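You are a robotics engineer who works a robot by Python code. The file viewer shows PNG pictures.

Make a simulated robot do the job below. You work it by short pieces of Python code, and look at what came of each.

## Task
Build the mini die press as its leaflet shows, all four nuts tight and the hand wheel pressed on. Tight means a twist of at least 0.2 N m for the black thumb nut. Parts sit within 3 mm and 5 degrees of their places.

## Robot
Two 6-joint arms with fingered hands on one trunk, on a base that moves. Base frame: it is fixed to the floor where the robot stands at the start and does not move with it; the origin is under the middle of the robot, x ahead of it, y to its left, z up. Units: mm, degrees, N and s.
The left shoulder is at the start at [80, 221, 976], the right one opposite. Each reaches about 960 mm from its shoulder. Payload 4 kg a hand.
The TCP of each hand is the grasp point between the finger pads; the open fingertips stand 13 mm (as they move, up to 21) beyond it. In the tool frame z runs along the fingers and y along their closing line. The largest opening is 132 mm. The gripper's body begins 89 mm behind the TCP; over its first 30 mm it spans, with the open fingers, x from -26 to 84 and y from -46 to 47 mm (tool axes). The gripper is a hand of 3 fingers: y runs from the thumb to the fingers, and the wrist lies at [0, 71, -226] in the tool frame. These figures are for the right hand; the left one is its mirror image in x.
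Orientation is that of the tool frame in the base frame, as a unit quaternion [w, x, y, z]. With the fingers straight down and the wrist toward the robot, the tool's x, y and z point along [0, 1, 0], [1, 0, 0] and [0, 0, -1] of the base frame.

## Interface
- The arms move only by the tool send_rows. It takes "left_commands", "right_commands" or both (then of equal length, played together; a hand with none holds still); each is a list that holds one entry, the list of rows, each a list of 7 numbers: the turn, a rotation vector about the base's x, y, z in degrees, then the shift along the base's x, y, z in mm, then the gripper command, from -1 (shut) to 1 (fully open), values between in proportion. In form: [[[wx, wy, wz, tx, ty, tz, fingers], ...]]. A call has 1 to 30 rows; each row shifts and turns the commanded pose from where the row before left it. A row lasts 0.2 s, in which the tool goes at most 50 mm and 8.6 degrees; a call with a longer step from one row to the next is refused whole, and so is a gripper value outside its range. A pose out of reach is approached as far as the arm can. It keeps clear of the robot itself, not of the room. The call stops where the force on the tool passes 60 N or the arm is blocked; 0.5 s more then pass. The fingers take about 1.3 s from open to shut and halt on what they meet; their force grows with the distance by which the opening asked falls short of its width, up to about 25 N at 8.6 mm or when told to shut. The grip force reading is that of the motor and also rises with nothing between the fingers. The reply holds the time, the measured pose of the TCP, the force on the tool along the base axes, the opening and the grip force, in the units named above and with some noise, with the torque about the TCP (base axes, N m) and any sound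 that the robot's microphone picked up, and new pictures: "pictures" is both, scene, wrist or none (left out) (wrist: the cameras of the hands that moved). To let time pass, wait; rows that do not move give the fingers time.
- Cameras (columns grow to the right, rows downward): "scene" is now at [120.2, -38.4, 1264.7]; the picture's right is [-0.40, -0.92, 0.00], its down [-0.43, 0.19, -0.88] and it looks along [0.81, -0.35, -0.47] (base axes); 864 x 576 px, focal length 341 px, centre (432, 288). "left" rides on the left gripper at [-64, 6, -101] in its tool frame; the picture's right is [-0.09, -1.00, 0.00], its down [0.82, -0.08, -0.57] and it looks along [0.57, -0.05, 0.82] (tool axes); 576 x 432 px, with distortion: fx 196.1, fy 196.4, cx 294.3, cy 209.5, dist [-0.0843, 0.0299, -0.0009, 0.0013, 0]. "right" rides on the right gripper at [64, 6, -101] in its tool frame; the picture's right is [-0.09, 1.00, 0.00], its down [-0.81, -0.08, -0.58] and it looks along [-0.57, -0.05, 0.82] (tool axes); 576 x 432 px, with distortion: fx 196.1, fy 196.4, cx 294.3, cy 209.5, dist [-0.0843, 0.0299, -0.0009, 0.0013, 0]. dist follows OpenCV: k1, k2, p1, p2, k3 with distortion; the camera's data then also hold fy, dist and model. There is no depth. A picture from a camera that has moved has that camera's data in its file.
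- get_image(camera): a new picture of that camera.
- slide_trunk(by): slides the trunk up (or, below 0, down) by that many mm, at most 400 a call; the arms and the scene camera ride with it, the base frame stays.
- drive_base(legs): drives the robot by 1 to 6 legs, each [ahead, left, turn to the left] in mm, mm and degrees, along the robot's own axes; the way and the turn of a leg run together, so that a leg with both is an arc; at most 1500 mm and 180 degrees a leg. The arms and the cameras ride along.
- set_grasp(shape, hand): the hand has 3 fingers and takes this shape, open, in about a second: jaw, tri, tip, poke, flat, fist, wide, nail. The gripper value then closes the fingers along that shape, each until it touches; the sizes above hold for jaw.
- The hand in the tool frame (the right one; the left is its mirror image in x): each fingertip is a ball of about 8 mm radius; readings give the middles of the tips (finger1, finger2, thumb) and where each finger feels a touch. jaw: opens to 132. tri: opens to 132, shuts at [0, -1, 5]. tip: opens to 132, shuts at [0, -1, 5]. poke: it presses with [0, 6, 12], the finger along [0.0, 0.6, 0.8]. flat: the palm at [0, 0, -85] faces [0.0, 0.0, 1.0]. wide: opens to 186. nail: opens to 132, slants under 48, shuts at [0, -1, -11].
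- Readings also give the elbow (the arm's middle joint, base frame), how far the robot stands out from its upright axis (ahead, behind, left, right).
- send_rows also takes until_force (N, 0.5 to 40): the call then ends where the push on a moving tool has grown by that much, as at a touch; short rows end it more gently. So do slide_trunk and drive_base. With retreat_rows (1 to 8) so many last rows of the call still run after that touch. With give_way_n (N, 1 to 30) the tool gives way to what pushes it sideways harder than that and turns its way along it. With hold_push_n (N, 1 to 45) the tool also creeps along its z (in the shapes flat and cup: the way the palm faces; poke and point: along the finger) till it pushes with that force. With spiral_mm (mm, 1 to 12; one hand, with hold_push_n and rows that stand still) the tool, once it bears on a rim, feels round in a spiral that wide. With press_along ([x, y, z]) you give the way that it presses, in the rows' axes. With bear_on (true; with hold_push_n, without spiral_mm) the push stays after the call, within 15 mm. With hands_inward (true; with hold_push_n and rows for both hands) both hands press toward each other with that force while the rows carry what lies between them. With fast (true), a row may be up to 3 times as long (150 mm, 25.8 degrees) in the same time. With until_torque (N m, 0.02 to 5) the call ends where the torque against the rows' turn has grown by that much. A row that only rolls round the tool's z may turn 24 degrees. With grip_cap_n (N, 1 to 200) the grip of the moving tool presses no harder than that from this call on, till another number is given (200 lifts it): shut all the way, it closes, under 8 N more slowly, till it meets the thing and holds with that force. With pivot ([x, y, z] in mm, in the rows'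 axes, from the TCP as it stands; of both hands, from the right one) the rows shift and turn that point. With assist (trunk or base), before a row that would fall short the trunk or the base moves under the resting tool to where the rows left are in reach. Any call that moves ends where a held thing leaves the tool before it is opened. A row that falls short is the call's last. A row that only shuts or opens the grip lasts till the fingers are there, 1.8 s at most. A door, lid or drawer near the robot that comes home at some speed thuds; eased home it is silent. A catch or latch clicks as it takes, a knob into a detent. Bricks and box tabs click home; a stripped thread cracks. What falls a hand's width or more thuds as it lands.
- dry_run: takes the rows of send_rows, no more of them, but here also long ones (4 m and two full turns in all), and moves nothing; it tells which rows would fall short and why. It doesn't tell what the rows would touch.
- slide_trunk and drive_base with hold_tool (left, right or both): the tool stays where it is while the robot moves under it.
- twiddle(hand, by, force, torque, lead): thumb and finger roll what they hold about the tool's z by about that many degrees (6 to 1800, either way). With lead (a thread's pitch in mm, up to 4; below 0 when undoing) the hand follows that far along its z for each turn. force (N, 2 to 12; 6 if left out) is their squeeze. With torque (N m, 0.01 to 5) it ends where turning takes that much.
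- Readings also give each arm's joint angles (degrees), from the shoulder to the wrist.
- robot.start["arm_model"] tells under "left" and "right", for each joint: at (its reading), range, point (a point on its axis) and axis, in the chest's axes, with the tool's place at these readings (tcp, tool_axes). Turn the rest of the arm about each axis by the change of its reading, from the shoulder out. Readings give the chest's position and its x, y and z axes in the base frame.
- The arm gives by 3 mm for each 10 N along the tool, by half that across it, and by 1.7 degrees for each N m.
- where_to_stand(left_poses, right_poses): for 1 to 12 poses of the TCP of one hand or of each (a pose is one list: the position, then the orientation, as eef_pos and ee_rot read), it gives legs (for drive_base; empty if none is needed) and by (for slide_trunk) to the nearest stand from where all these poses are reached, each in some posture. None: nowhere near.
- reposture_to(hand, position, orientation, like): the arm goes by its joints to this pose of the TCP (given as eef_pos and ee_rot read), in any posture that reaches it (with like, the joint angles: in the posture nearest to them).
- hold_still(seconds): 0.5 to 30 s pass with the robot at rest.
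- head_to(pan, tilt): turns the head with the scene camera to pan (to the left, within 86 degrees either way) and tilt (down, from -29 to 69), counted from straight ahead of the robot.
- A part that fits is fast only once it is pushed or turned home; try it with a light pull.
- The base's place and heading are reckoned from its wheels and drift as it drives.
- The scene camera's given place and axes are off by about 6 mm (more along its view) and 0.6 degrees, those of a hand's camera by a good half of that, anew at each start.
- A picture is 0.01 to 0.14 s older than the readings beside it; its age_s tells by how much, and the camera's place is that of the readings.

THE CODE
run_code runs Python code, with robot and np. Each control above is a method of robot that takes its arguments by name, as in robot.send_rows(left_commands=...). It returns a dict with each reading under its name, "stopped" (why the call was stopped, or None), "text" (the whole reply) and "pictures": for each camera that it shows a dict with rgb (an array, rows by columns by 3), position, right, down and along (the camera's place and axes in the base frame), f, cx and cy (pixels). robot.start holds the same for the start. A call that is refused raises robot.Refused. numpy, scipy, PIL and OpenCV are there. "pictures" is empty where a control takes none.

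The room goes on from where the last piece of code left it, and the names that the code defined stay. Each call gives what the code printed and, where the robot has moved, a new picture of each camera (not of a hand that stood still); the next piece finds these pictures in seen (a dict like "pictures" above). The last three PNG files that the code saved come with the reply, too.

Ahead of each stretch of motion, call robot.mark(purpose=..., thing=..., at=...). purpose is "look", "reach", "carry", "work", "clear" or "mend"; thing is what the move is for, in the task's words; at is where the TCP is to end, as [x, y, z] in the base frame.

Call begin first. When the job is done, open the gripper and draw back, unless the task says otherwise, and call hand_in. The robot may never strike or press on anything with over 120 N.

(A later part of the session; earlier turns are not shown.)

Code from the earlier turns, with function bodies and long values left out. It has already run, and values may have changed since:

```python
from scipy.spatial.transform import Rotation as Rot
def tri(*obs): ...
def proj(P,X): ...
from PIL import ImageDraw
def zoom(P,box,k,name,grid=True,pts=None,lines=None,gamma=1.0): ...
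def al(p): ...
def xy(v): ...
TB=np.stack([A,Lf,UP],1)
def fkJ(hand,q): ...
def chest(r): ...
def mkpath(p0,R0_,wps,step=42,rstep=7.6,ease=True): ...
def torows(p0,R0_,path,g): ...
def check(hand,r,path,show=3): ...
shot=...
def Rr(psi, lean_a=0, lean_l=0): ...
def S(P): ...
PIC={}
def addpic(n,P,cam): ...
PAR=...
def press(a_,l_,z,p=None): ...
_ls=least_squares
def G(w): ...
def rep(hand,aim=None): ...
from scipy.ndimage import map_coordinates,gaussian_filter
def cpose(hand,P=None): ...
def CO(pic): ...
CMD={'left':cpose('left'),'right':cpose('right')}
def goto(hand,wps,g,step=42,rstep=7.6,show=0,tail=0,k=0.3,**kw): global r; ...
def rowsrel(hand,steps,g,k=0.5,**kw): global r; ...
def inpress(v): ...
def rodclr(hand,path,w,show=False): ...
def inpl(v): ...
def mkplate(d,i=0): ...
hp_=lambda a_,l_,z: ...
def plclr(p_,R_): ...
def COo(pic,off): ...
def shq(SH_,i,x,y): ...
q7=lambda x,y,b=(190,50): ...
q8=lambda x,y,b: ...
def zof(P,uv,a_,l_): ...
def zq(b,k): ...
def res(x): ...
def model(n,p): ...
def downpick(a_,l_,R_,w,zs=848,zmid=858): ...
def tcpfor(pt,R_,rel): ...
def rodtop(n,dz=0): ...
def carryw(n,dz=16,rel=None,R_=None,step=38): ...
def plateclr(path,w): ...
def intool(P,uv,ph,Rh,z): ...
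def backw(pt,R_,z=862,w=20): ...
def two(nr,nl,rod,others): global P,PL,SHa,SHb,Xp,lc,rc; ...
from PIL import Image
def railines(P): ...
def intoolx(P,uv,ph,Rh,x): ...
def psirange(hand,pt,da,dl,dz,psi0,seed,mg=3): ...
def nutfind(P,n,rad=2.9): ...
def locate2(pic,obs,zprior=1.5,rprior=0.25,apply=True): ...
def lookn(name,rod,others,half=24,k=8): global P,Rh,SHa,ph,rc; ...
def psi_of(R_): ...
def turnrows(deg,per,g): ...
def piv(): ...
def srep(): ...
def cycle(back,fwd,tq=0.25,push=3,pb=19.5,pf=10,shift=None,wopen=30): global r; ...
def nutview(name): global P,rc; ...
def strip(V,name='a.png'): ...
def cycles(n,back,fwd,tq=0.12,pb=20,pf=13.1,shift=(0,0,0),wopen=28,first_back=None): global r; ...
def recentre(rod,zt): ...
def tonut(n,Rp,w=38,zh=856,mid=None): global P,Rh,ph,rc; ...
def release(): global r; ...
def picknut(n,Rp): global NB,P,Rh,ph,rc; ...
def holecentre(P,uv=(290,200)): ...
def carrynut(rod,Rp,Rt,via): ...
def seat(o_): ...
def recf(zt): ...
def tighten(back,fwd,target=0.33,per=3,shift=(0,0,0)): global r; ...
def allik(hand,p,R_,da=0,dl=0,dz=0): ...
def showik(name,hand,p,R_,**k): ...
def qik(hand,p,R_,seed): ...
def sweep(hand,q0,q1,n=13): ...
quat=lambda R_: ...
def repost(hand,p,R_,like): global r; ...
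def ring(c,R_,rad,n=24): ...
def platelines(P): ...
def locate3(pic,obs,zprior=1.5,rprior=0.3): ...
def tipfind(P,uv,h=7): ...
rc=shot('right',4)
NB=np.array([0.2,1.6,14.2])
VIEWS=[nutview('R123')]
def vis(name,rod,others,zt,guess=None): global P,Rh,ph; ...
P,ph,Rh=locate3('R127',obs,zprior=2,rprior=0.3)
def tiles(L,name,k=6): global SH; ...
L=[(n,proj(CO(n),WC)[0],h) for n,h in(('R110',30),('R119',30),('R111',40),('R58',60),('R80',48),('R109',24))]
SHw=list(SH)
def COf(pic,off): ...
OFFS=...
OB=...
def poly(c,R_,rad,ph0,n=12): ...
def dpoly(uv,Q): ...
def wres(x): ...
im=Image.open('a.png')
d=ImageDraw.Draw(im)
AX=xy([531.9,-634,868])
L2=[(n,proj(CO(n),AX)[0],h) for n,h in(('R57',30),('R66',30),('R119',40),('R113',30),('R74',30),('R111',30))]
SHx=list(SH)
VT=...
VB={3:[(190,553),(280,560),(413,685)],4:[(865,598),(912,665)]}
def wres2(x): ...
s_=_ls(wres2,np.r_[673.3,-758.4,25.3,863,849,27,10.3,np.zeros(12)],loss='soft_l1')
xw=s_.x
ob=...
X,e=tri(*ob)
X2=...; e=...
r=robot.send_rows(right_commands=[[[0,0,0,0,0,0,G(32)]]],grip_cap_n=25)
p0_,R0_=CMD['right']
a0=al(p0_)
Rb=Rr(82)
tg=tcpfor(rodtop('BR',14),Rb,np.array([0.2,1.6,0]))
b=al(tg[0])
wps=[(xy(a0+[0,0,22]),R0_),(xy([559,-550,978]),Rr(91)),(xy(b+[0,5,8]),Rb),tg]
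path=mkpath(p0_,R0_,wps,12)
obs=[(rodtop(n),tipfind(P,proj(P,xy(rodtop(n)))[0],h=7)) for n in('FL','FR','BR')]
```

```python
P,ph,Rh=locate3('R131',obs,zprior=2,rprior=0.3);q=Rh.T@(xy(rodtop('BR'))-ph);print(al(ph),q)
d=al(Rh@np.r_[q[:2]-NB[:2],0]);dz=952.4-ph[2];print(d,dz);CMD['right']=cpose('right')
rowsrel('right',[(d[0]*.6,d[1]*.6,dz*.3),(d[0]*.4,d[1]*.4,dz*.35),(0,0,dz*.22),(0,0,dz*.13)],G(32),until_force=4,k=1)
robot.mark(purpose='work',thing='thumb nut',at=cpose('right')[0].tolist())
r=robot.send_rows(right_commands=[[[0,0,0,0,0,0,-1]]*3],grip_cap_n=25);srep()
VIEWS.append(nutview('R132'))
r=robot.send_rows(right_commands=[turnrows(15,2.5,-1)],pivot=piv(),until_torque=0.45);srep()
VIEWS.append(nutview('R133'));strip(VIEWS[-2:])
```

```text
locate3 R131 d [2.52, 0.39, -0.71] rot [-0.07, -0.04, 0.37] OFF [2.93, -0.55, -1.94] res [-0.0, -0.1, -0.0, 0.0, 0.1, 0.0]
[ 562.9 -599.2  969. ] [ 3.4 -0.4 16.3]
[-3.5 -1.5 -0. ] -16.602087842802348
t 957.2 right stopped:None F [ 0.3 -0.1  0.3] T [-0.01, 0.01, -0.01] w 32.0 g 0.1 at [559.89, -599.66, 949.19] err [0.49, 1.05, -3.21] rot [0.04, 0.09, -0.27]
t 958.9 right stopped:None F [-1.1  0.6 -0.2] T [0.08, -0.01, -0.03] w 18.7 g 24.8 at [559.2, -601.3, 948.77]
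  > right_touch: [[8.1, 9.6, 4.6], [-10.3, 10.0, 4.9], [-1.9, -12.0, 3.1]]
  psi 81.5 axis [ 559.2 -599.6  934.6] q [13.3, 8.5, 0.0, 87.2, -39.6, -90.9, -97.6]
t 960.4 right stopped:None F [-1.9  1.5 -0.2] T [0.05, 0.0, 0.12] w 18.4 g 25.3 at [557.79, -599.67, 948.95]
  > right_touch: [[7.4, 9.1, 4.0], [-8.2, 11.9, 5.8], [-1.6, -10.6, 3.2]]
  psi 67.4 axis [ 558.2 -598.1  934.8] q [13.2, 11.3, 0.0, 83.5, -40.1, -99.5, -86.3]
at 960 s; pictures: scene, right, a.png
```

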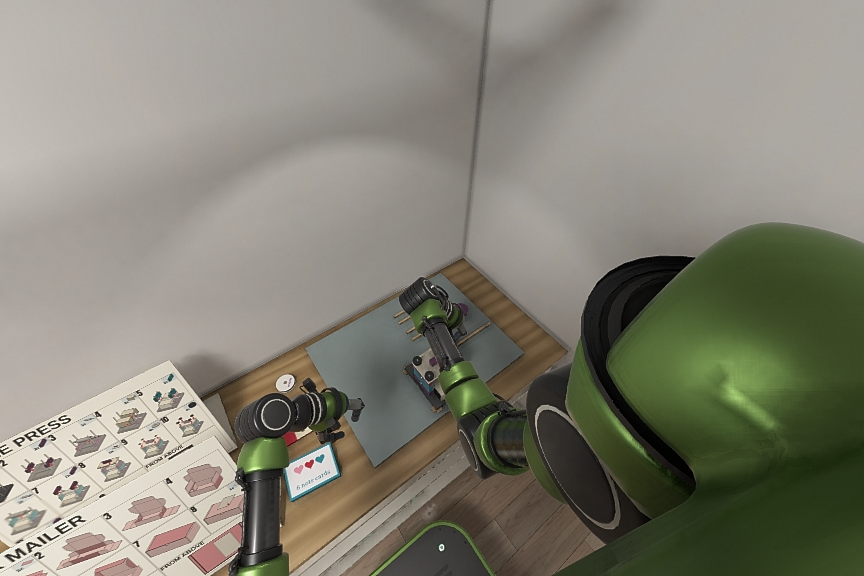

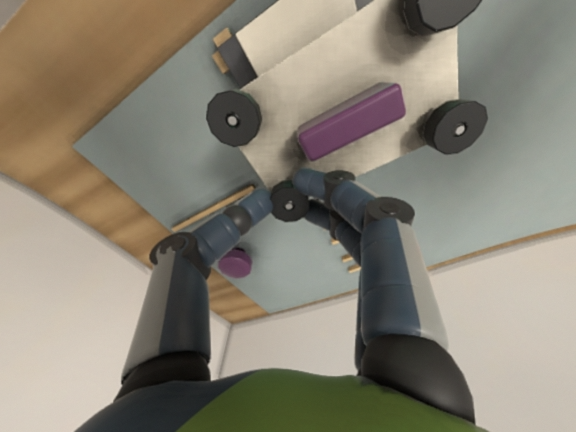

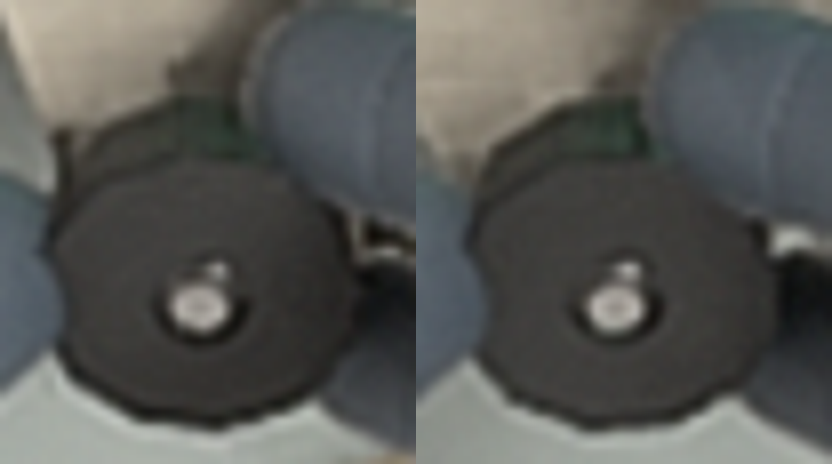

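```python
r=robot.send_rows(right_commands=[turnrows(12,2.4,-1)],pivot=piv(),until_torque=0.3);srep()
VIEWS.append(nutview('R134'));strip(VIEWS[-3:])
```

```text
t 961.7 right stopped:None F [-4.1  1.7  0.4] T [0.01, 0.02, 0.28] w 17.3 g 25.0 at [557.6, -599.48, 950.34]
  > right_touch: [[8.2, 8.8, 4.8], [-7.3, 12.9, 4.7], [0.7, -9.8, 3.2]]
  psi 55.7 axis [ 558.3 -598.   936.1] q [13.7, 13.5, 0.0, 80.5, -38.7, -106.1, -76.9]
at 962 s; pictures: scene, right, a.png
```

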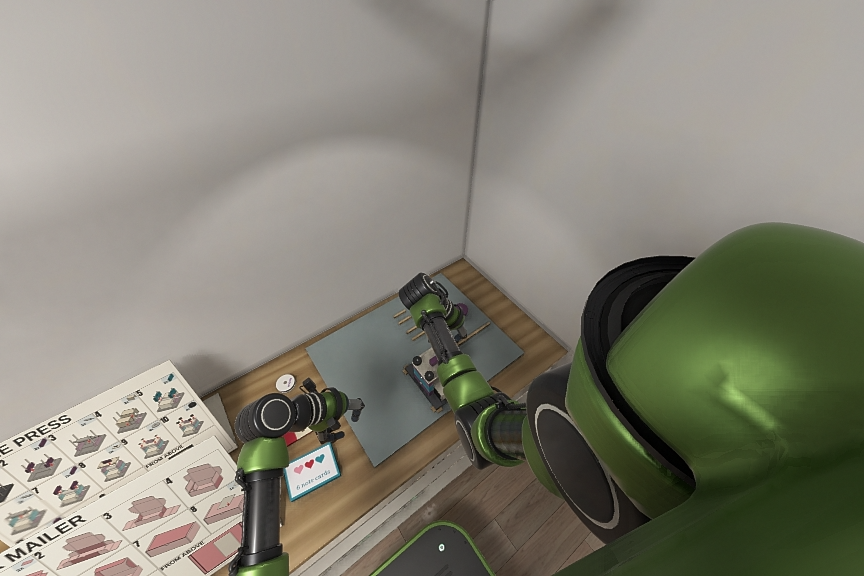

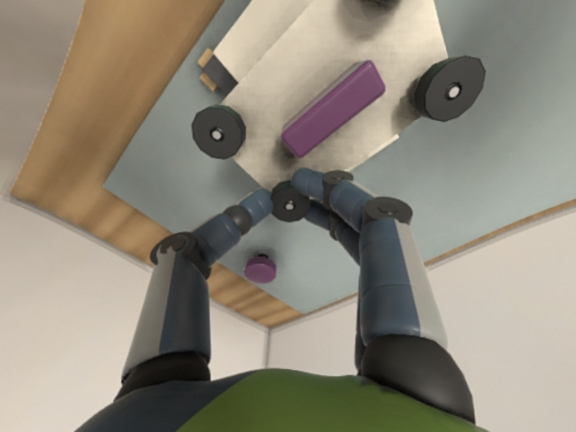

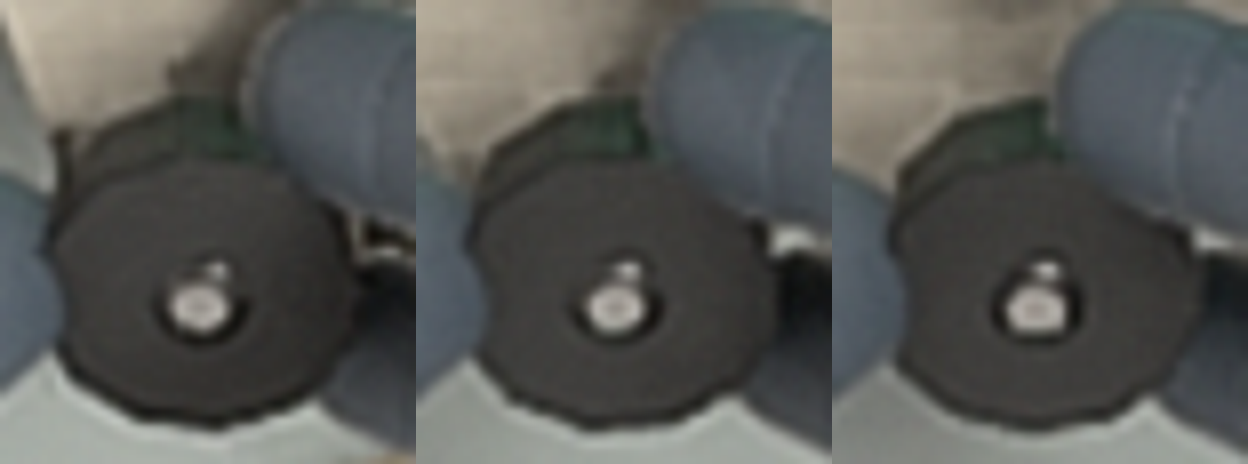

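```python
sc=shot('scene',4);Image.fromarray(sc['rgb']).resize((1728,1152),Image.BICUBIC).save('sc.png')
print(sc['position'],al(sc['position']))
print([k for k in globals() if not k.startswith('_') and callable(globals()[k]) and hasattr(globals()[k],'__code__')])
print(PAR)
```

```text
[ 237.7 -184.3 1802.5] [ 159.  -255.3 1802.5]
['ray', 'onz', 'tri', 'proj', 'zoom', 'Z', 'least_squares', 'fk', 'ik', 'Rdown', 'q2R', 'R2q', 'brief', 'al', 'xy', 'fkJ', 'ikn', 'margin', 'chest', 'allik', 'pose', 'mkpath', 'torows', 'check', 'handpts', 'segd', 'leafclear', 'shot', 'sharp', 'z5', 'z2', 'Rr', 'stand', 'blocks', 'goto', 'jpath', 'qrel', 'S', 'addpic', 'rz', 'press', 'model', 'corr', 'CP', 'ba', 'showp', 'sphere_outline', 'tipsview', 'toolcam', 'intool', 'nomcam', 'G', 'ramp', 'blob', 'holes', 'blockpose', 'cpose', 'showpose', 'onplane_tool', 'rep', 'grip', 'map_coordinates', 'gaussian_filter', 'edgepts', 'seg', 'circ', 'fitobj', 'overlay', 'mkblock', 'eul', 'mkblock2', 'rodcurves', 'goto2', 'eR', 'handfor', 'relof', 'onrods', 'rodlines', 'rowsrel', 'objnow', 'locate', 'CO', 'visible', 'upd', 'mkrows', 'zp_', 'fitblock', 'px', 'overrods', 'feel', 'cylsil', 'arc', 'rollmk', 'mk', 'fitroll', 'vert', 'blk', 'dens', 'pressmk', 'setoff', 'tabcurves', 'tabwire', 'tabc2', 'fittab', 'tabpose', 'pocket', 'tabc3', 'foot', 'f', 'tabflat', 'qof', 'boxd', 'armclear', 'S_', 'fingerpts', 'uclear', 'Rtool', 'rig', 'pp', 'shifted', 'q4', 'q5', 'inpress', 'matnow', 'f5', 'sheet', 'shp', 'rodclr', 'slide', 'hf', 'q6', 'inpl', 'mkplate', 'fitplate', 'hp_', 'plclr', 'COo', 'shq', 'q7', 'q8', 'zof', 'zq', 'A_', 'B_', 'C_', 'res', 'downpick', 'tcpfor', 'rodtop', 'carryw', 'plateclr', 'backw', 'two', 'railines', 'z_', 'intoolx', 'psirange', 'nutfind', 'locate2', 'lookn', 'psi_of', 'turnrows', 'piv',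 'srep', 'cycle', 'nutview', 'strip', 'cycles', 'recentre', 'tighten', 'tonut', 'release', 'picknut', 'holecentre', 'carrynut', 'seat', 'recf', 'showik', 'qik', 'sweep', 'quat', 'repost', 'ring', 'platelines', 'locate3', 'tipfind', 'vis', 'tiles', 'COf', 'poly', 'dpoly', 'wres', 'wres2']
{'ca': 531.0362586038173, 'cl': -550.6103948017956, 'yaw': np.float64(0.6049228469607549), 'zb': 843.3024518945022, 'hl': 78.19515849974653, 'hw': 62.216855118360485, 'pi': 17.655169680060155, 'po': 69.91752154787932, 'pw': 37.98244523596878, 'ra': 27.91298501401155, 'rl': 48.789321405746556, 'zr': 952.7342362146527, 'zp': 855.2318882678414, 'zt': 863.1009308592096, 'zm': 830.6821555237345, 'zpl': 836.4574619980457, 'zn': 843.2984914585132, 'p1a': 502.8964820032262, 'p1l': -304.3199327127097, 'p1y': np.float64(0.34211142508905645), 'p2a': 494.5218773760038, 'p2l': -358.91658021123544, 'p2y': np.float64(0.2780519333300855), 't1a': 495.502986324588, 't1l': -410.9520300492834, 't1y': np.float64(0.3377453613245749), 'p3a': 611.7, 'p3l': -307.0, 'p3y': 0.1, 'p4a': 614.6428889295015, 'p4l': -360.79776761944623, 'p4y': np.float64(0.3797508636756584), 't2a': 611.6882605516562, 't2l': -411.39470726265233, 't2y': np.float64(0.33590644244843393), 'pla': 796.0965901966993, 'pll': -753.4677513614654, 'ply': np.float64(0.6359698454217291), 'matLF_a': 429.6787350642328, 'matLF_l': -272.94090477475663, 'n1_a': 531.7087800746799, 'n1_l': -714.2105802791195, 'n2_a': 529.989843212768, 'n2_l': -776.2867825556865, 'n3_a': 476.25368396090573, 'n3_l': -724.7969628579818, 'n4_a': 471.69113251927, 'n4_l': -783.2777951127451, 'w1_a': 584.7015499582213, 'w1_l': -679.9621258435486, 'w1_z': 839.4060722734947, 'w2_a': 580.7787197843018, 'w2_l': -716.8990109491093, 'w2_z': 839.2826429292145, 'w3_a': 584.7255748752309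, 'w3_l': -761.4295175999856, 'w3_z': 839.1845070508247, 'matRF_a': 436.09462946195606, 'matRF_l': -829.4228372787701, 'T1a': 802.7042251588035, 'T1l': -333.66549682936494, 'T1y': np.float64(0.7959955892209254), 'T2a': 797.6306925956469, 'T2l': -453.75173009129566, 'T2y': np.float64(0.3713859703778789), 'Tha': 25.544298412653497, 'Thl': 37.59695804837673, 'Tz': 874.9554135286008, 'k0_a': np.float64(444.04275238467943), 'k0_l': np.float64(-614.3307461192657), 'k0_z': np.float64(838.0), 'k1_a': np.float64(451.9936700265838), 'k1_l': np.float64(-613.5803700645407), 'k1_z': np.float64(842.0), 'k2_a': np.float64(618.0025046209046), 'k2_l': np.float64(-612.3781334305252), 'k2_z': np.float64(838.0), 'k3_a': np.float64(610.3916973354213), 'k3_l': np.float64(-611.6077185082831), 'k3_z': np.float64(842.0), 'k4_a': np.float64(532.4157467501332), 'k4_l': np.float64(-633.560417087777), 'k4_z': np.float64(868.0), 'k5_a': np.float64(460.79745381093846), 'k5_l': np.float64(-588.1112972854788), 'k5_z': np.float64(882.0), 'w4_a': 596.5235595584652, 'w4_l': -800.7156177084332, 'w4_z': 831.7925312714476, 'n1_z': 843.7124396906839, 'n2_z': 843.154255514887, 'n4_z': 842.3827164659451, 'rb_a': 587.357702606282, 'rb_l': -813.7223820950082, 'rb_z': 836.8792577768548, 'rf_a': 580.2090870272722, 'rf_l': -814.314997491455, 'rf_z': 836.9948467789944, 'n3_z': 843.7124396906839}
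at 962 s; pictures: sc.png
```

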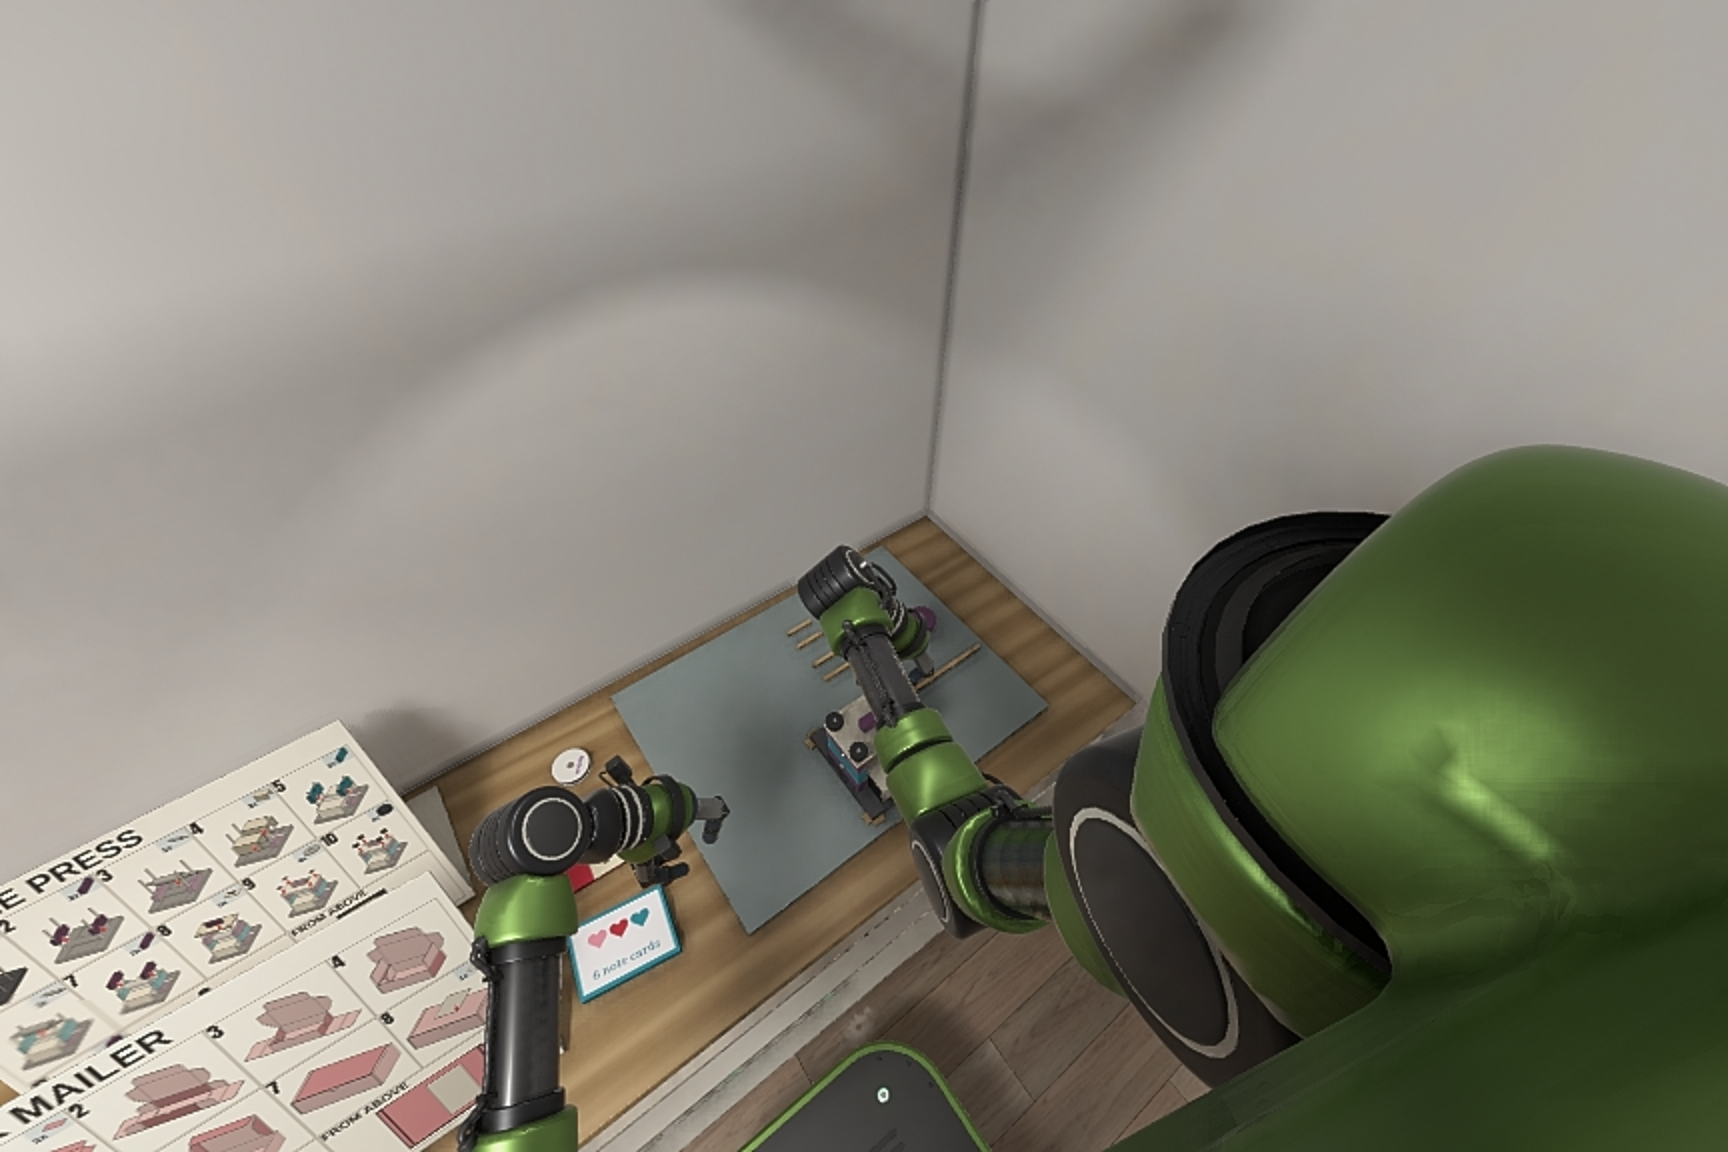

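```python
c0,Rc0=chest(r)
Ry=lambda d:Rot.from_rotvec(np.radians([0,d,0])).as_matrix()
W=np.array([672.8,-758.4,856.]);AX=np.array([532.1,-641.4,870.])
print([ (j['range']) for j in robot.start['arm_model']['right']['joints']] if 'joints' in robot.start['arm_model']['right'] else robot.start['arm_model']['right'])
for dz in(-100,-130,-160):
    print('dz',dz)
    for psi in(180,210,240): showik('pick%d'%psi,'right',W,Rr(psi)@Ry(38),dz=dz)
    showik('place','right',AX,Rr(180,52),dz=dz)
    showik('preplace','right',AX+[0,-35,0],Rr(180,52),dz=dz)
    showik('place camtop','right',AX,Rr(0,65),dz=dz)
    for psi,ln in((90,0),(90,-10),(60,0),(120,0),(180,0)): showik('L%d %d'%(psi,ln),'left',np.array([531,-550,965.]),Rr(psi,ln),dz=dz)
```

```text
{'at': [2.83, 79.82, 0.0, 130.23, 1.94, 110.0, -1.51], 'range': [[-107.0, 107.0], [-66.0, 124.0], [0.0, 0.0], [2.0, 147.0], [-164.0, 164.0], [-115.0, 115.0], [-172.0, 172.0]], 'point': [[78.4, -220.8, 103.9], [78.6, -220.8, 0.3], [189.2, -226.2, -19.5], [453.9, -239.3, -28.1], [431.9, -238.2, 85.6], [315.3, -232.5, 286.7], [270.4, -232.5, 233.0]], 'axis': [[0.0015, -0.0001, -1.0], [-0.0494, -0.9988, 0.0], [0.0, 0.0, 0.0], [-0.0494, -0.9988, 0.0], [-0.5014, 0.0248, 0.8649], [-0.0202, -0.9997, 0.017], [-0.6413, -0.0001, -0.7673]], 'slides': [False, False, False, False, False, False, False], 'tcp': [245.0, -232.5, 61.0], 'tool_axes': [[0.0, 1.0, -0.0001], [1.0, 0.0, 0.0019], [0.0019, -0.0001, -1.0]]}
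dz -100
pick180        [22, 20, 64, -20, -34, 155] m17 | [22, 20, 64, 160, 34, -25] m4 [([292.0, -491.0, 1107.0], [602.0, -619.0, 1034.0])]
pick210        [31, 15, 72, 31, -41, 89] m70 | [31, 15, 72, -149, 41, -91] m15 [([253.0, -497.0, 1094.0], [542.0, -673.0, 1034.0])]
pick240        [40, 19, 65, 52, -66, 51] m49 | [40, 19, 65, -128, 66, -129] m36 [([262.0, -531.0, 1105.0], [517.0, -750.0, 1034.0])]
place          [50, 22, 56, 62, -88, 141] m27 | [50, 22, 56, -118, 88, -39] m27 [([254.0, -566.0, 1115.0], [461.0, -819.0, 1009.0])]
preplace       [53, 29, 46, 61, -88, 137] m27 | [53, 29, 46, -119, 88, -43] m27 [([269.0, -599.0, 1136.0], [461.0, -854.0, 1009.0])]
place camtop    []
L90 0          [-51, 43, 52, 26, -64, 137] m35 | [-51, 43, 52, -154, 64, -43] m10 [([318.0, -209.0, 1198.0], [531.0, -479.0, 1191.0])]
L90 -10        [-49, 36, 61, 35, -60, 132] m40 | [-49, 36, 61, -145, 60, -48] m19 [([308.0, -179.0, 1168.0], [531.0, -441.0, 1175.0])]
L60 0          [-50, 51, 37, 39, -76, 104] m35 | [-50, 51, 37, -141, 76, -76] m23 [([347.0, -228.0, 1242.0], [566.0, -489.0, 1191.0])]
L120 0         [-55, 40, 58, 4, -58, 174] m-2 | [-55, 40, 58, -176, 58, -6] m-12 [([298.0, -207.0, 1184.0], [496.0, -489.0, 1191.0])]
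L180 0         [-60, 48, 43, -36, -72, -114] m41 | [-60, 48, 43, 144, 72, 66] m20 [([293.0, -251.0, 1224.0], [460.0, -550.0, 1191.0])]
dz -130
pick180        [22, 19, 71, -18, -39, 152] m20 | [22, 19, 71, 162, 39, -28] m2 [([287.0, -489.0, 1075.0], [602.0, -619.0, 1034.0])]
pick210        [31, 14, 78, 29, -45, 93] m69 | [31, 14, 78, -151, 45, -87] m13 [([250.0, -495.0, 1062.0], [542.0, -673.0, 1034.0])]
pick240        [40, 18, 72, 50, -70, 55] m45 | [40, 18, 72, -130, 70, -125] m34 [([258.0, -528.0, 1073.0], [517.0, -750.0, 1034.0])]
place          [50, 21, 64, 62, -91, 147] m24 | [50, 21, 64, -118, 91, -33] m24 [([248.0, -559.0, 1080.0], [461.0, -819.0, 1009.0])]
preplace       [53, 26, 55, 61, -91, 143] m24 | [53, 26, 55, -119, 91, -37] m24 [([262.0, -589.0, 1098.0], [461.0, -854.0, 1009.0])]
place camtop    []
L90 0          [-51, 43, 57, 25, -69, 139] m33 | [-51, 43, 57, -155, 69, -41] m9 [([319.0, -209.0, 1169.0], [531.0, -479.0, 1191.0])]
L90 -10        [-49, 37, 65, 33, -64, 135] m37 | [-49, 37, 65, -147, 64, -45] m17 [([309.0, -181.0, 1140.0], [531.0, -441.0, 1175.0])]
L60 0          [-50, 50, 43, 38, -80, 108] m35 | [-50, 50, 43, -142, 80, -72] m22 [([345.0, -226.0, 1207.0], [566.0, -489.0, 1191.0])]
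L120 0         [-55, 40, 62, 4, -62, 174] m-2 | [-55, 40, 62, -176, 62, -6] m-12 [([299.0, -208.0, 1155.0], [496.0, -489.0, 1191.0])]
L180 0         [-60, 48, 49, -35, -77, -117] m38 | [-60, 48, 49, 145, 77, 63] m19 [([292.0, -250.0, 1192.0], [460.0, -550.0, 1191.0])]
dz -160
pick180        [22, 19, 76, -16, -44, 149] m23 | [22, 19, 76, 164, 44, -31] m-0 [([285.0, -488.0, 1044.0], [602.0, -620.0, 1034.0])]
pick210        [31, 14, 83, 26, -50, 96] m64 | [31, 14, 83, -154, 50, -84] m10 [([249.0, -494.0, 1032.0], [542.0, -673.0, 1034.0])]
pick240        [40, 18, 77, 49, -73, 60] m42 | [40, 18, 77, -131, 73, -120] m33 [([256.0, -526.0, 1042.0], [517.0, -750.0, 1034.0])]
place          [50, 20, 70, 62, -93, 151] m21 | [50, 20, 70, -118, 93, -29] m22 [([245.0, -555.0, 1048.0], [461.0, -819.0, 1009.0])]
preplace       [53, 25, 62, 62, -94, 148] m21 | [53, 25, 62, -118, 94, -32] m21 [([257.0, -583.0, 1064.0], [461.0, -854.0, 1009.0])]
place camtop    []
L90 0          [-51, 44, 61, 25, -73, 141] m31 | [-51, 44, 61, -155, 73, -39] m9 [([321.0, -211.0, 1142.0], [531.0, -479.0, 1191.0])]
L90 -10        [-49, 38, 69, 32, -68, 138] m34 | [-49, 38, 69, -148, 68, -42] m16 [([311.0, -183.0, 1113.0], [531.0, -441.0, 1175.0])]
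L60 0          [-50, 50, 48, 37, -84, 111] m31 | [-50, 50, 48, -143, 84, -69] m21 [([345.0, -226.0, 1177.0], [566.0, -489.0, 1191.0])]
L120 0         [-55, 41, 66, 4, -67, 175] m-3 | [-55, 41, 66, -176, 67, -5] m-12 [([301.0, -211.0, 1129.0], [496.0, -489.0, 1191.0])]
L180 0         [-60, 48, 53, -35, -81, -120] m34 | [-60, 48, 53, 145, 81, 60] m19 [([292.0, -251.0, 1163.0], [460.0, -550.0, 1191.0])]
at 962 s; pictures: none, as the robot has not moved
```

```python
p_,R_=cpose('right');q=np.array(r['right_joint angles'])
qa=qik('right',al(p_)+[0,0,35],R_,q);print(qa.round())
for psi in(225,240):
    Rp=Rr(psi)@Ry(38)
    qb=qik('right',W+[0,0,160],Rp,[40,19,0,65,52,-66,51]);print(psi,qb.round())
    sweep('right',qa,qb)
    path=mkpath(p_,R_,[(xy(al(p_)+[0,0,35]),R_),(xy(W+[0,0,160]),Rp)]);check('right',r,path,3)
```

```text
[  14.   14.    0.   85.  -40. -110.  -80.]
225 [ 36.  15.   0.  82.  40. -60.  75.]
0.00 tcp [ 558. -599.  985.] cam [ 508. -559. 1087.] f [ 592. -550. 1030.] th [ 524. -649. 1030.] wr [ 598. -542. 1211.]
0.08 tcp [ 590. -607.  979.] cam [ 529. -559. 1070.] f [ 622. -564. 1031.] th [ 541. -651. 1015.] wr [ 595. -557. 1209.]
0.17 tcp [ 620. -617.  978.] cam [ 553. -560. 1059.] f [ 649. -580. 1037.] th [ 559. -652. 1003.] wr [ 591. -571. 1208.]
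0.25 tcp [ 647. -629.  982.] cam [ 578. -563. 1054.] f [ 671. -601. 1048.] th [ 577. -652.  994.] wr [ 586. -586. 1207.]
0.33 tcp [ 669. -644.  990.] cam [ 604. -569. 1056.] f [ 687. -625. 1060.] th [ 595. -652.  989.] wr [ 581. -601. 1205.]
0.42 tcp [ 685. -662. 1000.] cam [ 628. -579. 1063.] f [ 695. -653. 1073.] th [ 612. -653.  987.] wr [ 576. -615. 1204.]
0.50 tcp [ 695. -682. 1009.] cam [ 649. -594. 1075.] f [ 696. -682. 1084.] th [ 628. -655.  989.] wr [ 570. -629. 1202.]
0.58 tcp [ 698. -703. 1016.] cam [ 665. -614. 1089.] f [ 689. -712. 1090.] th [ 643. -658.  993.] wr [ 563. -643. 1201.]
0.67 tcp [ 697. -722. 1020.] cam [ 676. -639. 1104.] f [ 676. -739. 1091.] th [ 657. -662. 1000.] wr [ 557. -657. 1199.]
0.75 tcp [ 691. -738. 1022.] cam [ 681. -667. 1117.] f [ 659. -760. 1086.] th [ 669. -668. 1010.] wr [ 549. -671. 1198.]
0.83 tcp [ 685. -750. 1020.] cam [ 679. -697. 1127.] f [ 641. -775. 1076.] th [ 680. -675. 1022.] wr [ 541. -684. 1197.]
0.92 tcp [ 678. -757. 1018.] cam [ 672. -727. 1133.] f [ 624. -782. 1064.] th [ 689. -685. 1036.] wr [ 533. -697. 1195.]
1.00 tcp [ 673. -758. 1016.] cam [ 660. -754. 1135.] f [ 611. -781. 1051.] th [ 696. -696. 1051.] wr [ 525. -710. 1194.]
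0 tcp [ 558. -599.  971.] q [  14.   14.   83.  -39. -109.  -79.] elb [ 264. -459. 1192.] wr [ 598. -542. 1196.] e0
3 tcp [ 559. -602.  994.] q [  10.   12.   88.  -47. -102.  -95.] elb [ 254. -449. 1188.] wr [ 592. -513. 1211.] e0
6 tcp [ 565. -609. 1002.] q [   8.    9.   91.  -51.  -90. -110.] elb [ 237. -442. 1183.] wr [ 576. -492. 1206.] e0
9 tcp [ 574. -622. 1007.] q [   8.    6.   94.  -52.  -75. -126.] elb [ 215. -439. 1178.] wr [ 555. -487. 1200.] e0
12 tcp [ 587. -640. 1011.] q [  10.    3.   97.  -46.  -59. -146.] elb [ 195. -438. 1174.] wr [ 533. -500. 1194.] e0
15 tcp [ 604. -664. 1014.] q [  15.    1.   98.  -30.  -44. -175.] elb [ 184. -440. 1173.] wr [ 514. -533. 1189.] e0
18 tcp [ 625. -693. 1015.] q [  23.    2.   96.    1.  -39. -219.] elb [ 189. -448. 1174.] wr [ 505. -583. 1187.] e0
21 tcp [ 650. -726. 1016.] q [  31.    7.   91.   29.  -48. -260.] elb [ 214. -472. 1180.] wr [ 509. -648. 1189.] e0
24 tcp [ 673. -758. 1016.] q [  36.   15.   82.   40.  -60. -285.] elb [ 247. -506. 1194.] wr [ 525. -710. 1194.] e0
rows 25 min margin -113 max joint step 16
240 [ 40.  18.   0.  77.  49. -73.  60.]
0.00 tcp [ 558. -599.  985.] cam [ 508. -559. 1087.] f [ 592. -550. 1030.] th [ 524. -649. 1030.] wr [ 598. -542. 1211.]
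0.08 tcp [ 586. -605.  978.] cam [ 527. -560. 1071.] f [ 618. -562. 1030.] th [ 538. -650. 1014.] wr [ 595. -560. 1209.]
0.17 tcp [ 612. -612.  975.] cam [ 547. -561. 1061.] f [ 643. -578. 1034.] th [ 552. -650. 1001.] wr [ 592. -578. 1208.]
0.25 tcp [ 636. -622.  977.] cam [ 569. -564. 1057.] f [ 663. -597. 1042.] th [ 567. -649.  991.] wr [ 588. -596. 1207.]
0.33 tcp [ 657. -635.  981.] cam [ 592. -569. 1058.] f [ 678. -621. 1052.] th [ 583. -648.  985.] wr [ 583. -614. 1205.]
0.42 tcp [ 672. -652.  988.] cam [ 614. -579. 1063.] f [ 688. -648. 1061.] th [ 598. -648.  982.] wr [ 577. -632. 1204.]
0.50 tcp [ 683. -670.  995.] cam [ 634. -594. 1073.] f [ 691. -677. 1070.] th [ 613. -649.  983.] wr [ 571. -649. 1202.]
0.58 tcp [ 689. -690. 1002.] cam [ 651. -613. 1085.] f [ 687. -706. 1075.] th [ 627. -651.  988.] wr [ 564. -667. 1201.]
0.67 tcp [ 691. -709. 1007.] cam [ 663. -637. 1099.] f [ 679. -734. 1076.] th [ 640. -655.  995.] wr [ 556. -684. 1199.]
0.75 tcp [ 689. -726. 1010.] cam [ 670. -665. 1111.] f [ 666. -759. 1074.] th [ 652. -661. 1005.] wr [ 547. -701. 1198.]
0.83 tcp [ 684. -741. 1012.] cam [ 671. -696. 1122.] f [ 650. -778. 1068.] th [ 663. -669. 1018.] wr [ 538. -718. 1197.]
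0.92 tcp [ 678. -752. 1014.] cam [ 668. -727. 1130.] f [ 634. -791. 1060.] th [ 672. -680. 1034.] wr [ 528. -734. 1195.]
1.00 tcp [ 673. -758. 1016.] cam [ 660. -758. 1135.] f [ 619. -796. 1052.] th [ 679. -693. 1052.] wr [ 517. -750. 1194.]
0 tcp [ 558. -599.  971.] q [  14.   14.   83.  -39. -109.  -79.] elb [ 264. -459. 1192.] wr [ 598. -542. 1197.] e0
3 tcp [ 559. -602.  994.] q [  18.   16.   85.  -30. -119.  -66.] elb [ 274. -472. 1197.] wr [ 599. -580. 1226.] e0
6 tcp [ 565. -609. 1002.] q [  23.   17.   85.  -16. -126.  -47.] elb [ 276. -488. 1200.] wr [ 589. -626. 1236.] e0
9 tcp [ 574. -622. 1007.] q [  29.   18.   85.    1. -128.  -26.] elb [ 272. -501. 1202.] wr [ 571. -668. 1239.] e0
12 tcp [ 587. -640. 1011.] q [  34.   17.   85.   17. -125.   -4.] elb [ 264. -511. 1201.] wr [ 547. -704. 1236.] e0
15 tcp [ 604. -664. 1014.] q [  38.   17.   84.   31. -116.   16.] elb [ 255. -517. 1199.] wr [ 525. -729. 1227.] e0
18 tcp [ 625. -693. 1015.] q [  40.   16.   83.   41. -104.   32.] elb [ 248. -520. 1198.] wr [ 510. -743. 1215.] e0
21 tcp [ 650. -726. 1016.] q [ 41.  16.  81.  47. -88.  47.] elb [ 248. -522. 1198.] wr [ 507. -749. 1203.] e0
24 tcp [ 673. -758. 1016.] q [ 40.  18.  77.  49. -73.  60.] elb [ 256. -526. 1202.] wr [ 517. -750. 1194.] e0
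rows 25 min margin -13 max joint step 7
at 962 s; pictures: none, as the robot has not moved
```

```python
Rpick=Rr(240)@Ry(38)
x0=TB.T@Rr(240)[:,0];y0=TB.T@Rr(240)[:,1]
WC=np.array([672.8,-758.4,855.8])
def pickpos(WC): return WC-2.2*x0-0.75*y0+[0,0,1.7]
p_,R_=cpose('right');CMD['right']=(p_,R_)
robot.mark(purpose='clear',thing='thumb nut',at=(p_+[0,0,36]).tolist())
r=robot.send_rows(right_commands=[[[0,0,0,0,0,0,G(32)]]*2],grip_cap_n=10);rep('right');print(r['right_fingertips'],r.get('right_touch'))
```

```text
t 963.9 right stopped:None F [-0.3 -0.6 -0.3] T [-0.02, 0.02, 0.02] w 30.7 g 0.0 at [558.82, -600.01, 949.0]
[[10.9, 24.3, 5.4], [-12.4, 22.6, 5.3], [0.0, -25.3, 3.4]] None
at 964 s; pictures: scene, right
```

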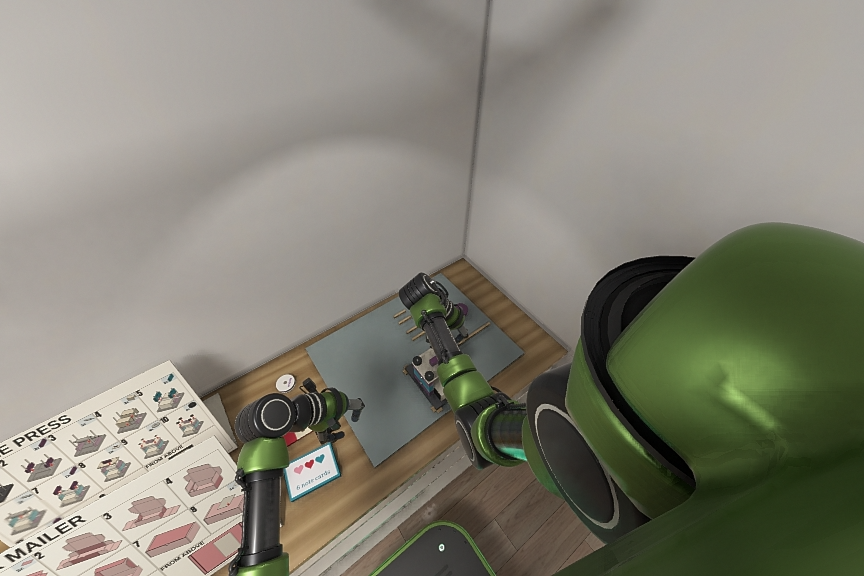

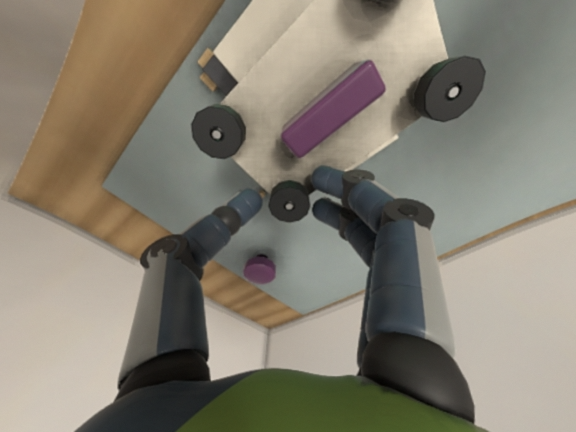

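```python
p_,R_=cpose('right');CMD['right']=(p_,R_);q=np.array(r['right_joint angles'])
c,Rc=chest(r)
qa=qik('right',al(p_)+[0,0,34],R_,q)
PRE=pickpos(WC)+[0,0,160]
qb=qik('right',PRE,Rpick,[40,19,0,65,52,-66,51])
wps=[(p_+[0,0,26],R_)]
for t in np.linspace(0.1,1,10):
    a_,b_,J,ps=fkJ('right',qa+(qb-qa)*t);p=Rc@a_+c;Rm=Rc@b_
    p[2]=max(p[2],989+(t-0.1)/0.9*(PRE[2]-989))
    wps.append((p,Rm))
wps[-1]=(xy(PRE),Rpick)
path=mkpath(p_,R_,wps);check('right',r,path,2)
rows=torows(p_,R_,path,[G(32)]*len(path))
d=robot.dry_run(right_commands=[rows]);print(d['text'][-600:])
```

```text
0 tcp [ 559. -600.  969.] q [  14.   14.   83.  -39. -108.  -79.] elb [ 266. -459. 1193.] wr [ 599. -543. 1195.] e0
2 tcp [ 587. -605.  988.] q [  16.   15.   86.  -32. -109.  -70.] elb [ 267. -465. 1194.] wr [ 596. -561. 1220.] e0
4 tcp [ 615. -614.  991.] q [  18.   15.   86.  -25. -106.  -57.] elb [ 268. -471. 1195.] wr [ 593. -581. 1225.] e0
6 tcp [ 640. -624.  994.] q [  21.   15.   86.  -17. -103.  -45.] elb [ 268. -477. 1195.] wr [ 588. -599. 1223.] e0
8 tcp [ 659. -638.  997.] q [  23.   16.   85.   -9. -100.  -33.] elb [ 267. -482. 1196.] wr [ 583. -617. 1220.] e0
10 tcp [ 674. -653.  999.] q [ 25.  16.  84.  -2. -96. -21.] elb [ 266. -487. 1196.] wr [ 577. -634. 1214.] e0
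12 tcp [ 683. -671. 1002.] q [ 27.  16.  82.   5. -93. -10.] elb [ 265. -492. 1197.] wr [ 570. -650. 1208.] e0
14 tcp [ 689. -689. 1004.] q [ 29.  16.  81.  11. -89.   1.] elb [ 264. -497. 1197.] wr [ 564. -666. 1203.] e0
16 tcp [ 690. -706. 1007.] q [ 31.  16.  80.  18. -86.  11.] elb [ 263. -502. 1198.] wr [ 556. -682. 1201.] e0
18 tcp [ 688. -722. 1010.] q [ 33.  17.  80.  25. -83.  22.] elb [ 261. -507. 1199.] wr [ 548. -697. 1199.] e0
20 tcp [ 685. -735. 1012.] q [ 35.  17.  79.  31. -81.  32.] elb [ 259. -512. 1199.] wr [ 540. -711. 1198.] e0
22 tcp [ 680. -746. 1014.] q [ 37.  17.  79.  38. -78.  42.] elb [ 258. -517. 1200.] wr [ 532. -726. 1197.] e0
24 tcp [ 675. -753. 1016.] q [ 39.  17.  78.  44. -76.  52.] elb [ 256. -522. 1201.] wr [ 523. -739. 1196.] e0
26 tcp [ 671. -757. 1018.] q [ 40.  17.  78.  49. -73.  60.] elb [ 254. -525. 1201.] wr [ 516. -749. 1195.] e0
rows 27 min margin 6 max joint step 6
every row is in reach
right fingertips at the last pose, as now bent (base frame): [[898.0, -504.0, 1024.0], [879.0, -499.0, 1009.0], [897.0, -454.0, 1018.0]]
at 964 s; pictures: scene
```

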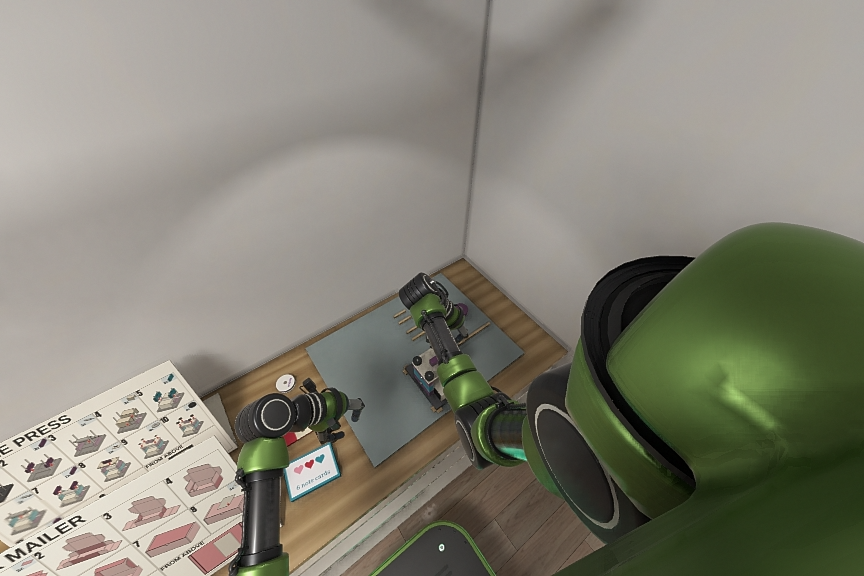

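```python
path=[(p_+[0,0,10],R_),(p_+[0,0,27],R_)]+mkpath(p_+[0,0,27],R_,wps[1:])
n=len(path);print(n)
gs=[G(32) if i<6 else G(32+(78-32)*min(1,(i-5)/12)) for i in range(n)]
rows=torows(p_,R_,path,gs)
robot.mark(purpose='reach',thing='hand wheel',at=xy(pickpos(WC)).tolist())
r=robot.send_rows(right_commands=[rows],grip_cap_n=200);rep('right',path[-1]);print(r['right_joint angles'])
if not r['stopped']:
    r=robot.slide_trunk(by=-110,hold_tool='left');rep('right');rep('left');print(r['chest position'],r['right_joint angles'])
    CMD['right']=cpose('right');CMD['left']=cpose('left')
    rc=shot('right',4);addpic('W1',rc,'right');P=CO('W1')
    zoom(S(rc),(194,110,394,310),5,'z.png',lines=[proj(P,[xy(v) for v in poly(np.array([672.8,-758.4,862.6]),np.eye(3),25.8,0)])])
```

```text
28
t 970.1 right stopped:None F [-0.3 -0.4 -0.1] T [-0.01, -0.02, 0.04] w 77.3 g 0.1 at [672.11, -757.81, 1017.55] err [0.84, -1.15, 0.05] rot [1.06, 0.03, -0.76]
[40.5, 17.2, 0.0, 78.9, 49.1, -73.8, 61.2]
t 972.4 right stopped:None F [-0.6  0.5  0.4] T [-0.01, -0.01, 0.0] w 77.3 g 0.0 at [671.73, -757.47, 908.27]
t 972.4 left stopped:None F [0.2 1.1 0.3] T [-0.05, 0.02, -0.01] w 26.9 g 0.0 at [499.62, -264.42, 1001.81]
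[131.7, -172.8, 1437.4] [40.6, 17.2, 0.0, 78.9, 49.0, -73.8, 61.1]
at 972 s; pictures: scene, right, z.png
```

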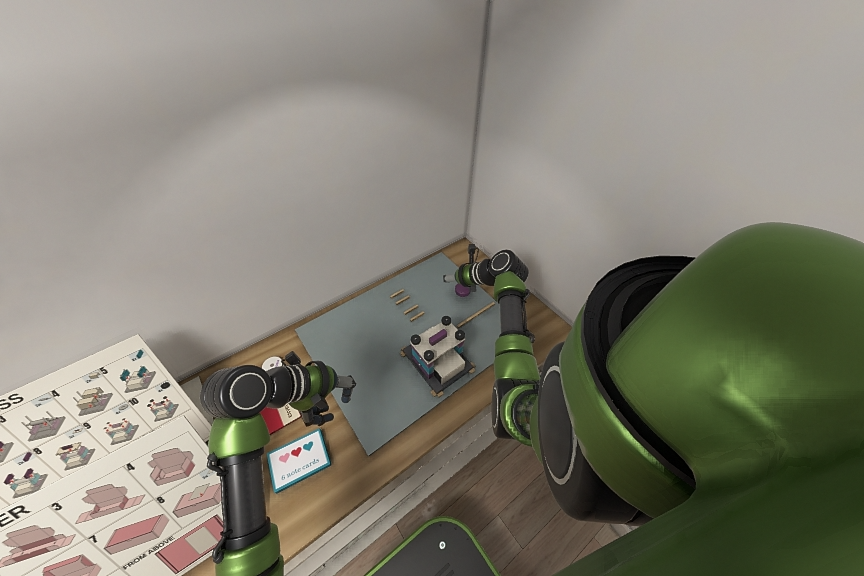

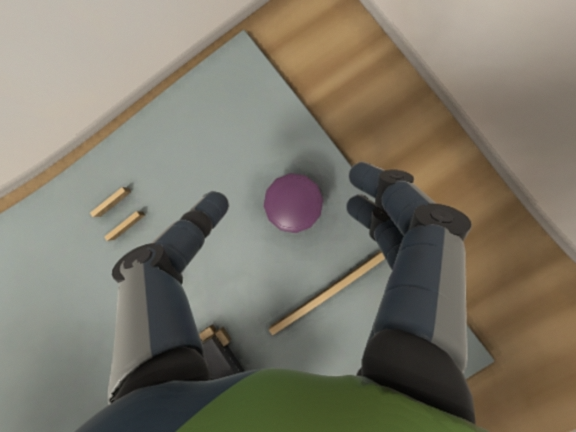

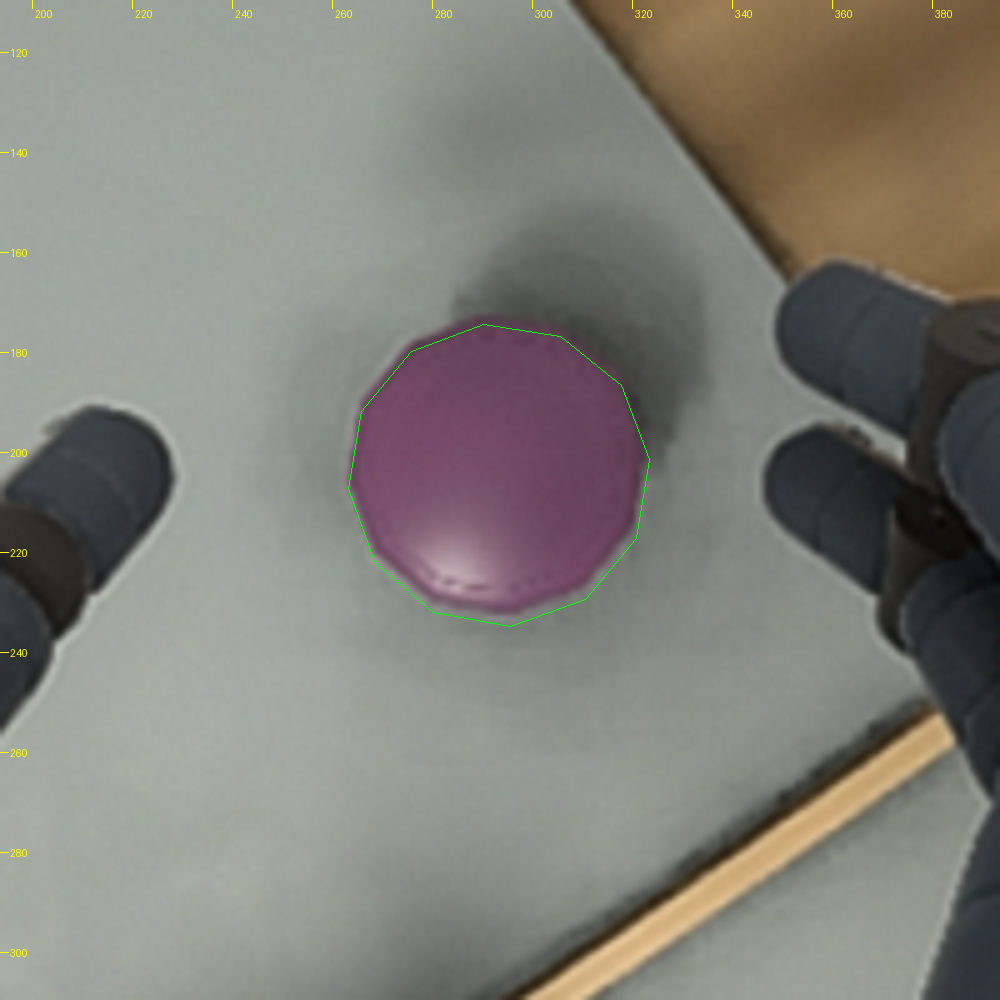

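```python
def purple_edge(P,c,r0,n=72,w=5):
    rgb=P['rgb'].astype(float);g=rgb[...,1]/(rgb[...,0]+rgb[...,2]+1)*2
    g=rgb[...,1]-0.5*(rgb[...,0]+rgb[...,2])
    out=[]
    for t in np.linspace(0,2*np.pi,n,endpoint=False):
        rr=np.arange(r0-w,r0+w,0.1);v=map_coordinates(g,[c[1]+rr*np.sin(t),c[0]+rr*np.cos(t)],order=1)
        lo=v[:12].mean();hi=v[-12:].mean();k=np.argmax(v>(lo+hi)/2)
        out.append([c[0]+rr[k]*np.cos(t),c[1]+rr[k]*np.sin(t),hi-lo])
    return np.array(out)
E=purple_edge(rc,(293,202.5),29)
def wfit(P,E,z):
    so=_ls(lambda x:[dpoly(e[:2],proj(P,[xy(v) for v in poly(np.array([x[0],x[1],z]),np.eye(3),x[2],x[3])])) for e in E],[673.5,-759,25.1,1.],loss='soft_l1',f_scale=0.3)
    return so.x,np.sqrt(np.mean(so.fun**2))
print(wfit(P,E,861),E[:,2].min(),al(P['position']))
print([ (k,np.round([PAR[k+'_a'],PAR[k+'_l'],PAR[k+'_z']],1)) for k in('k2','k3','rb','rf')])
pts=[press(78.2,-62.2,842),model('k2',PAR) if 0 else np.array([PAR['k2_a'],PAR['k2_l'],838]),np.array([PAR['k3_a'],PAR['k3_l'],842])]
zoom(S(rc),(180,290,320,380),7,'z.png',pts=proj(P,[xy(v) for v in pts]),lines=[proj(P,[xy(v) for v in L]) for L in railines()] if False else None)
```

```text
(array([ 674.4, -758.9,   25.8,    1.1]), np.float64(0.1673596981328633)) 24.39204283626919 [ 657.6 -762.9 1028.4]
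[('k2', array([ 618. , -612.4,  838. ])), ('k3', array([ 610.4, -611.6,  842. ])), ('rb', array([ 587.4, -813.7,  836.9])), ('rf', array([ 580.2, -814.3,  837. ]))]
at 972 s; pictures: z.png
```

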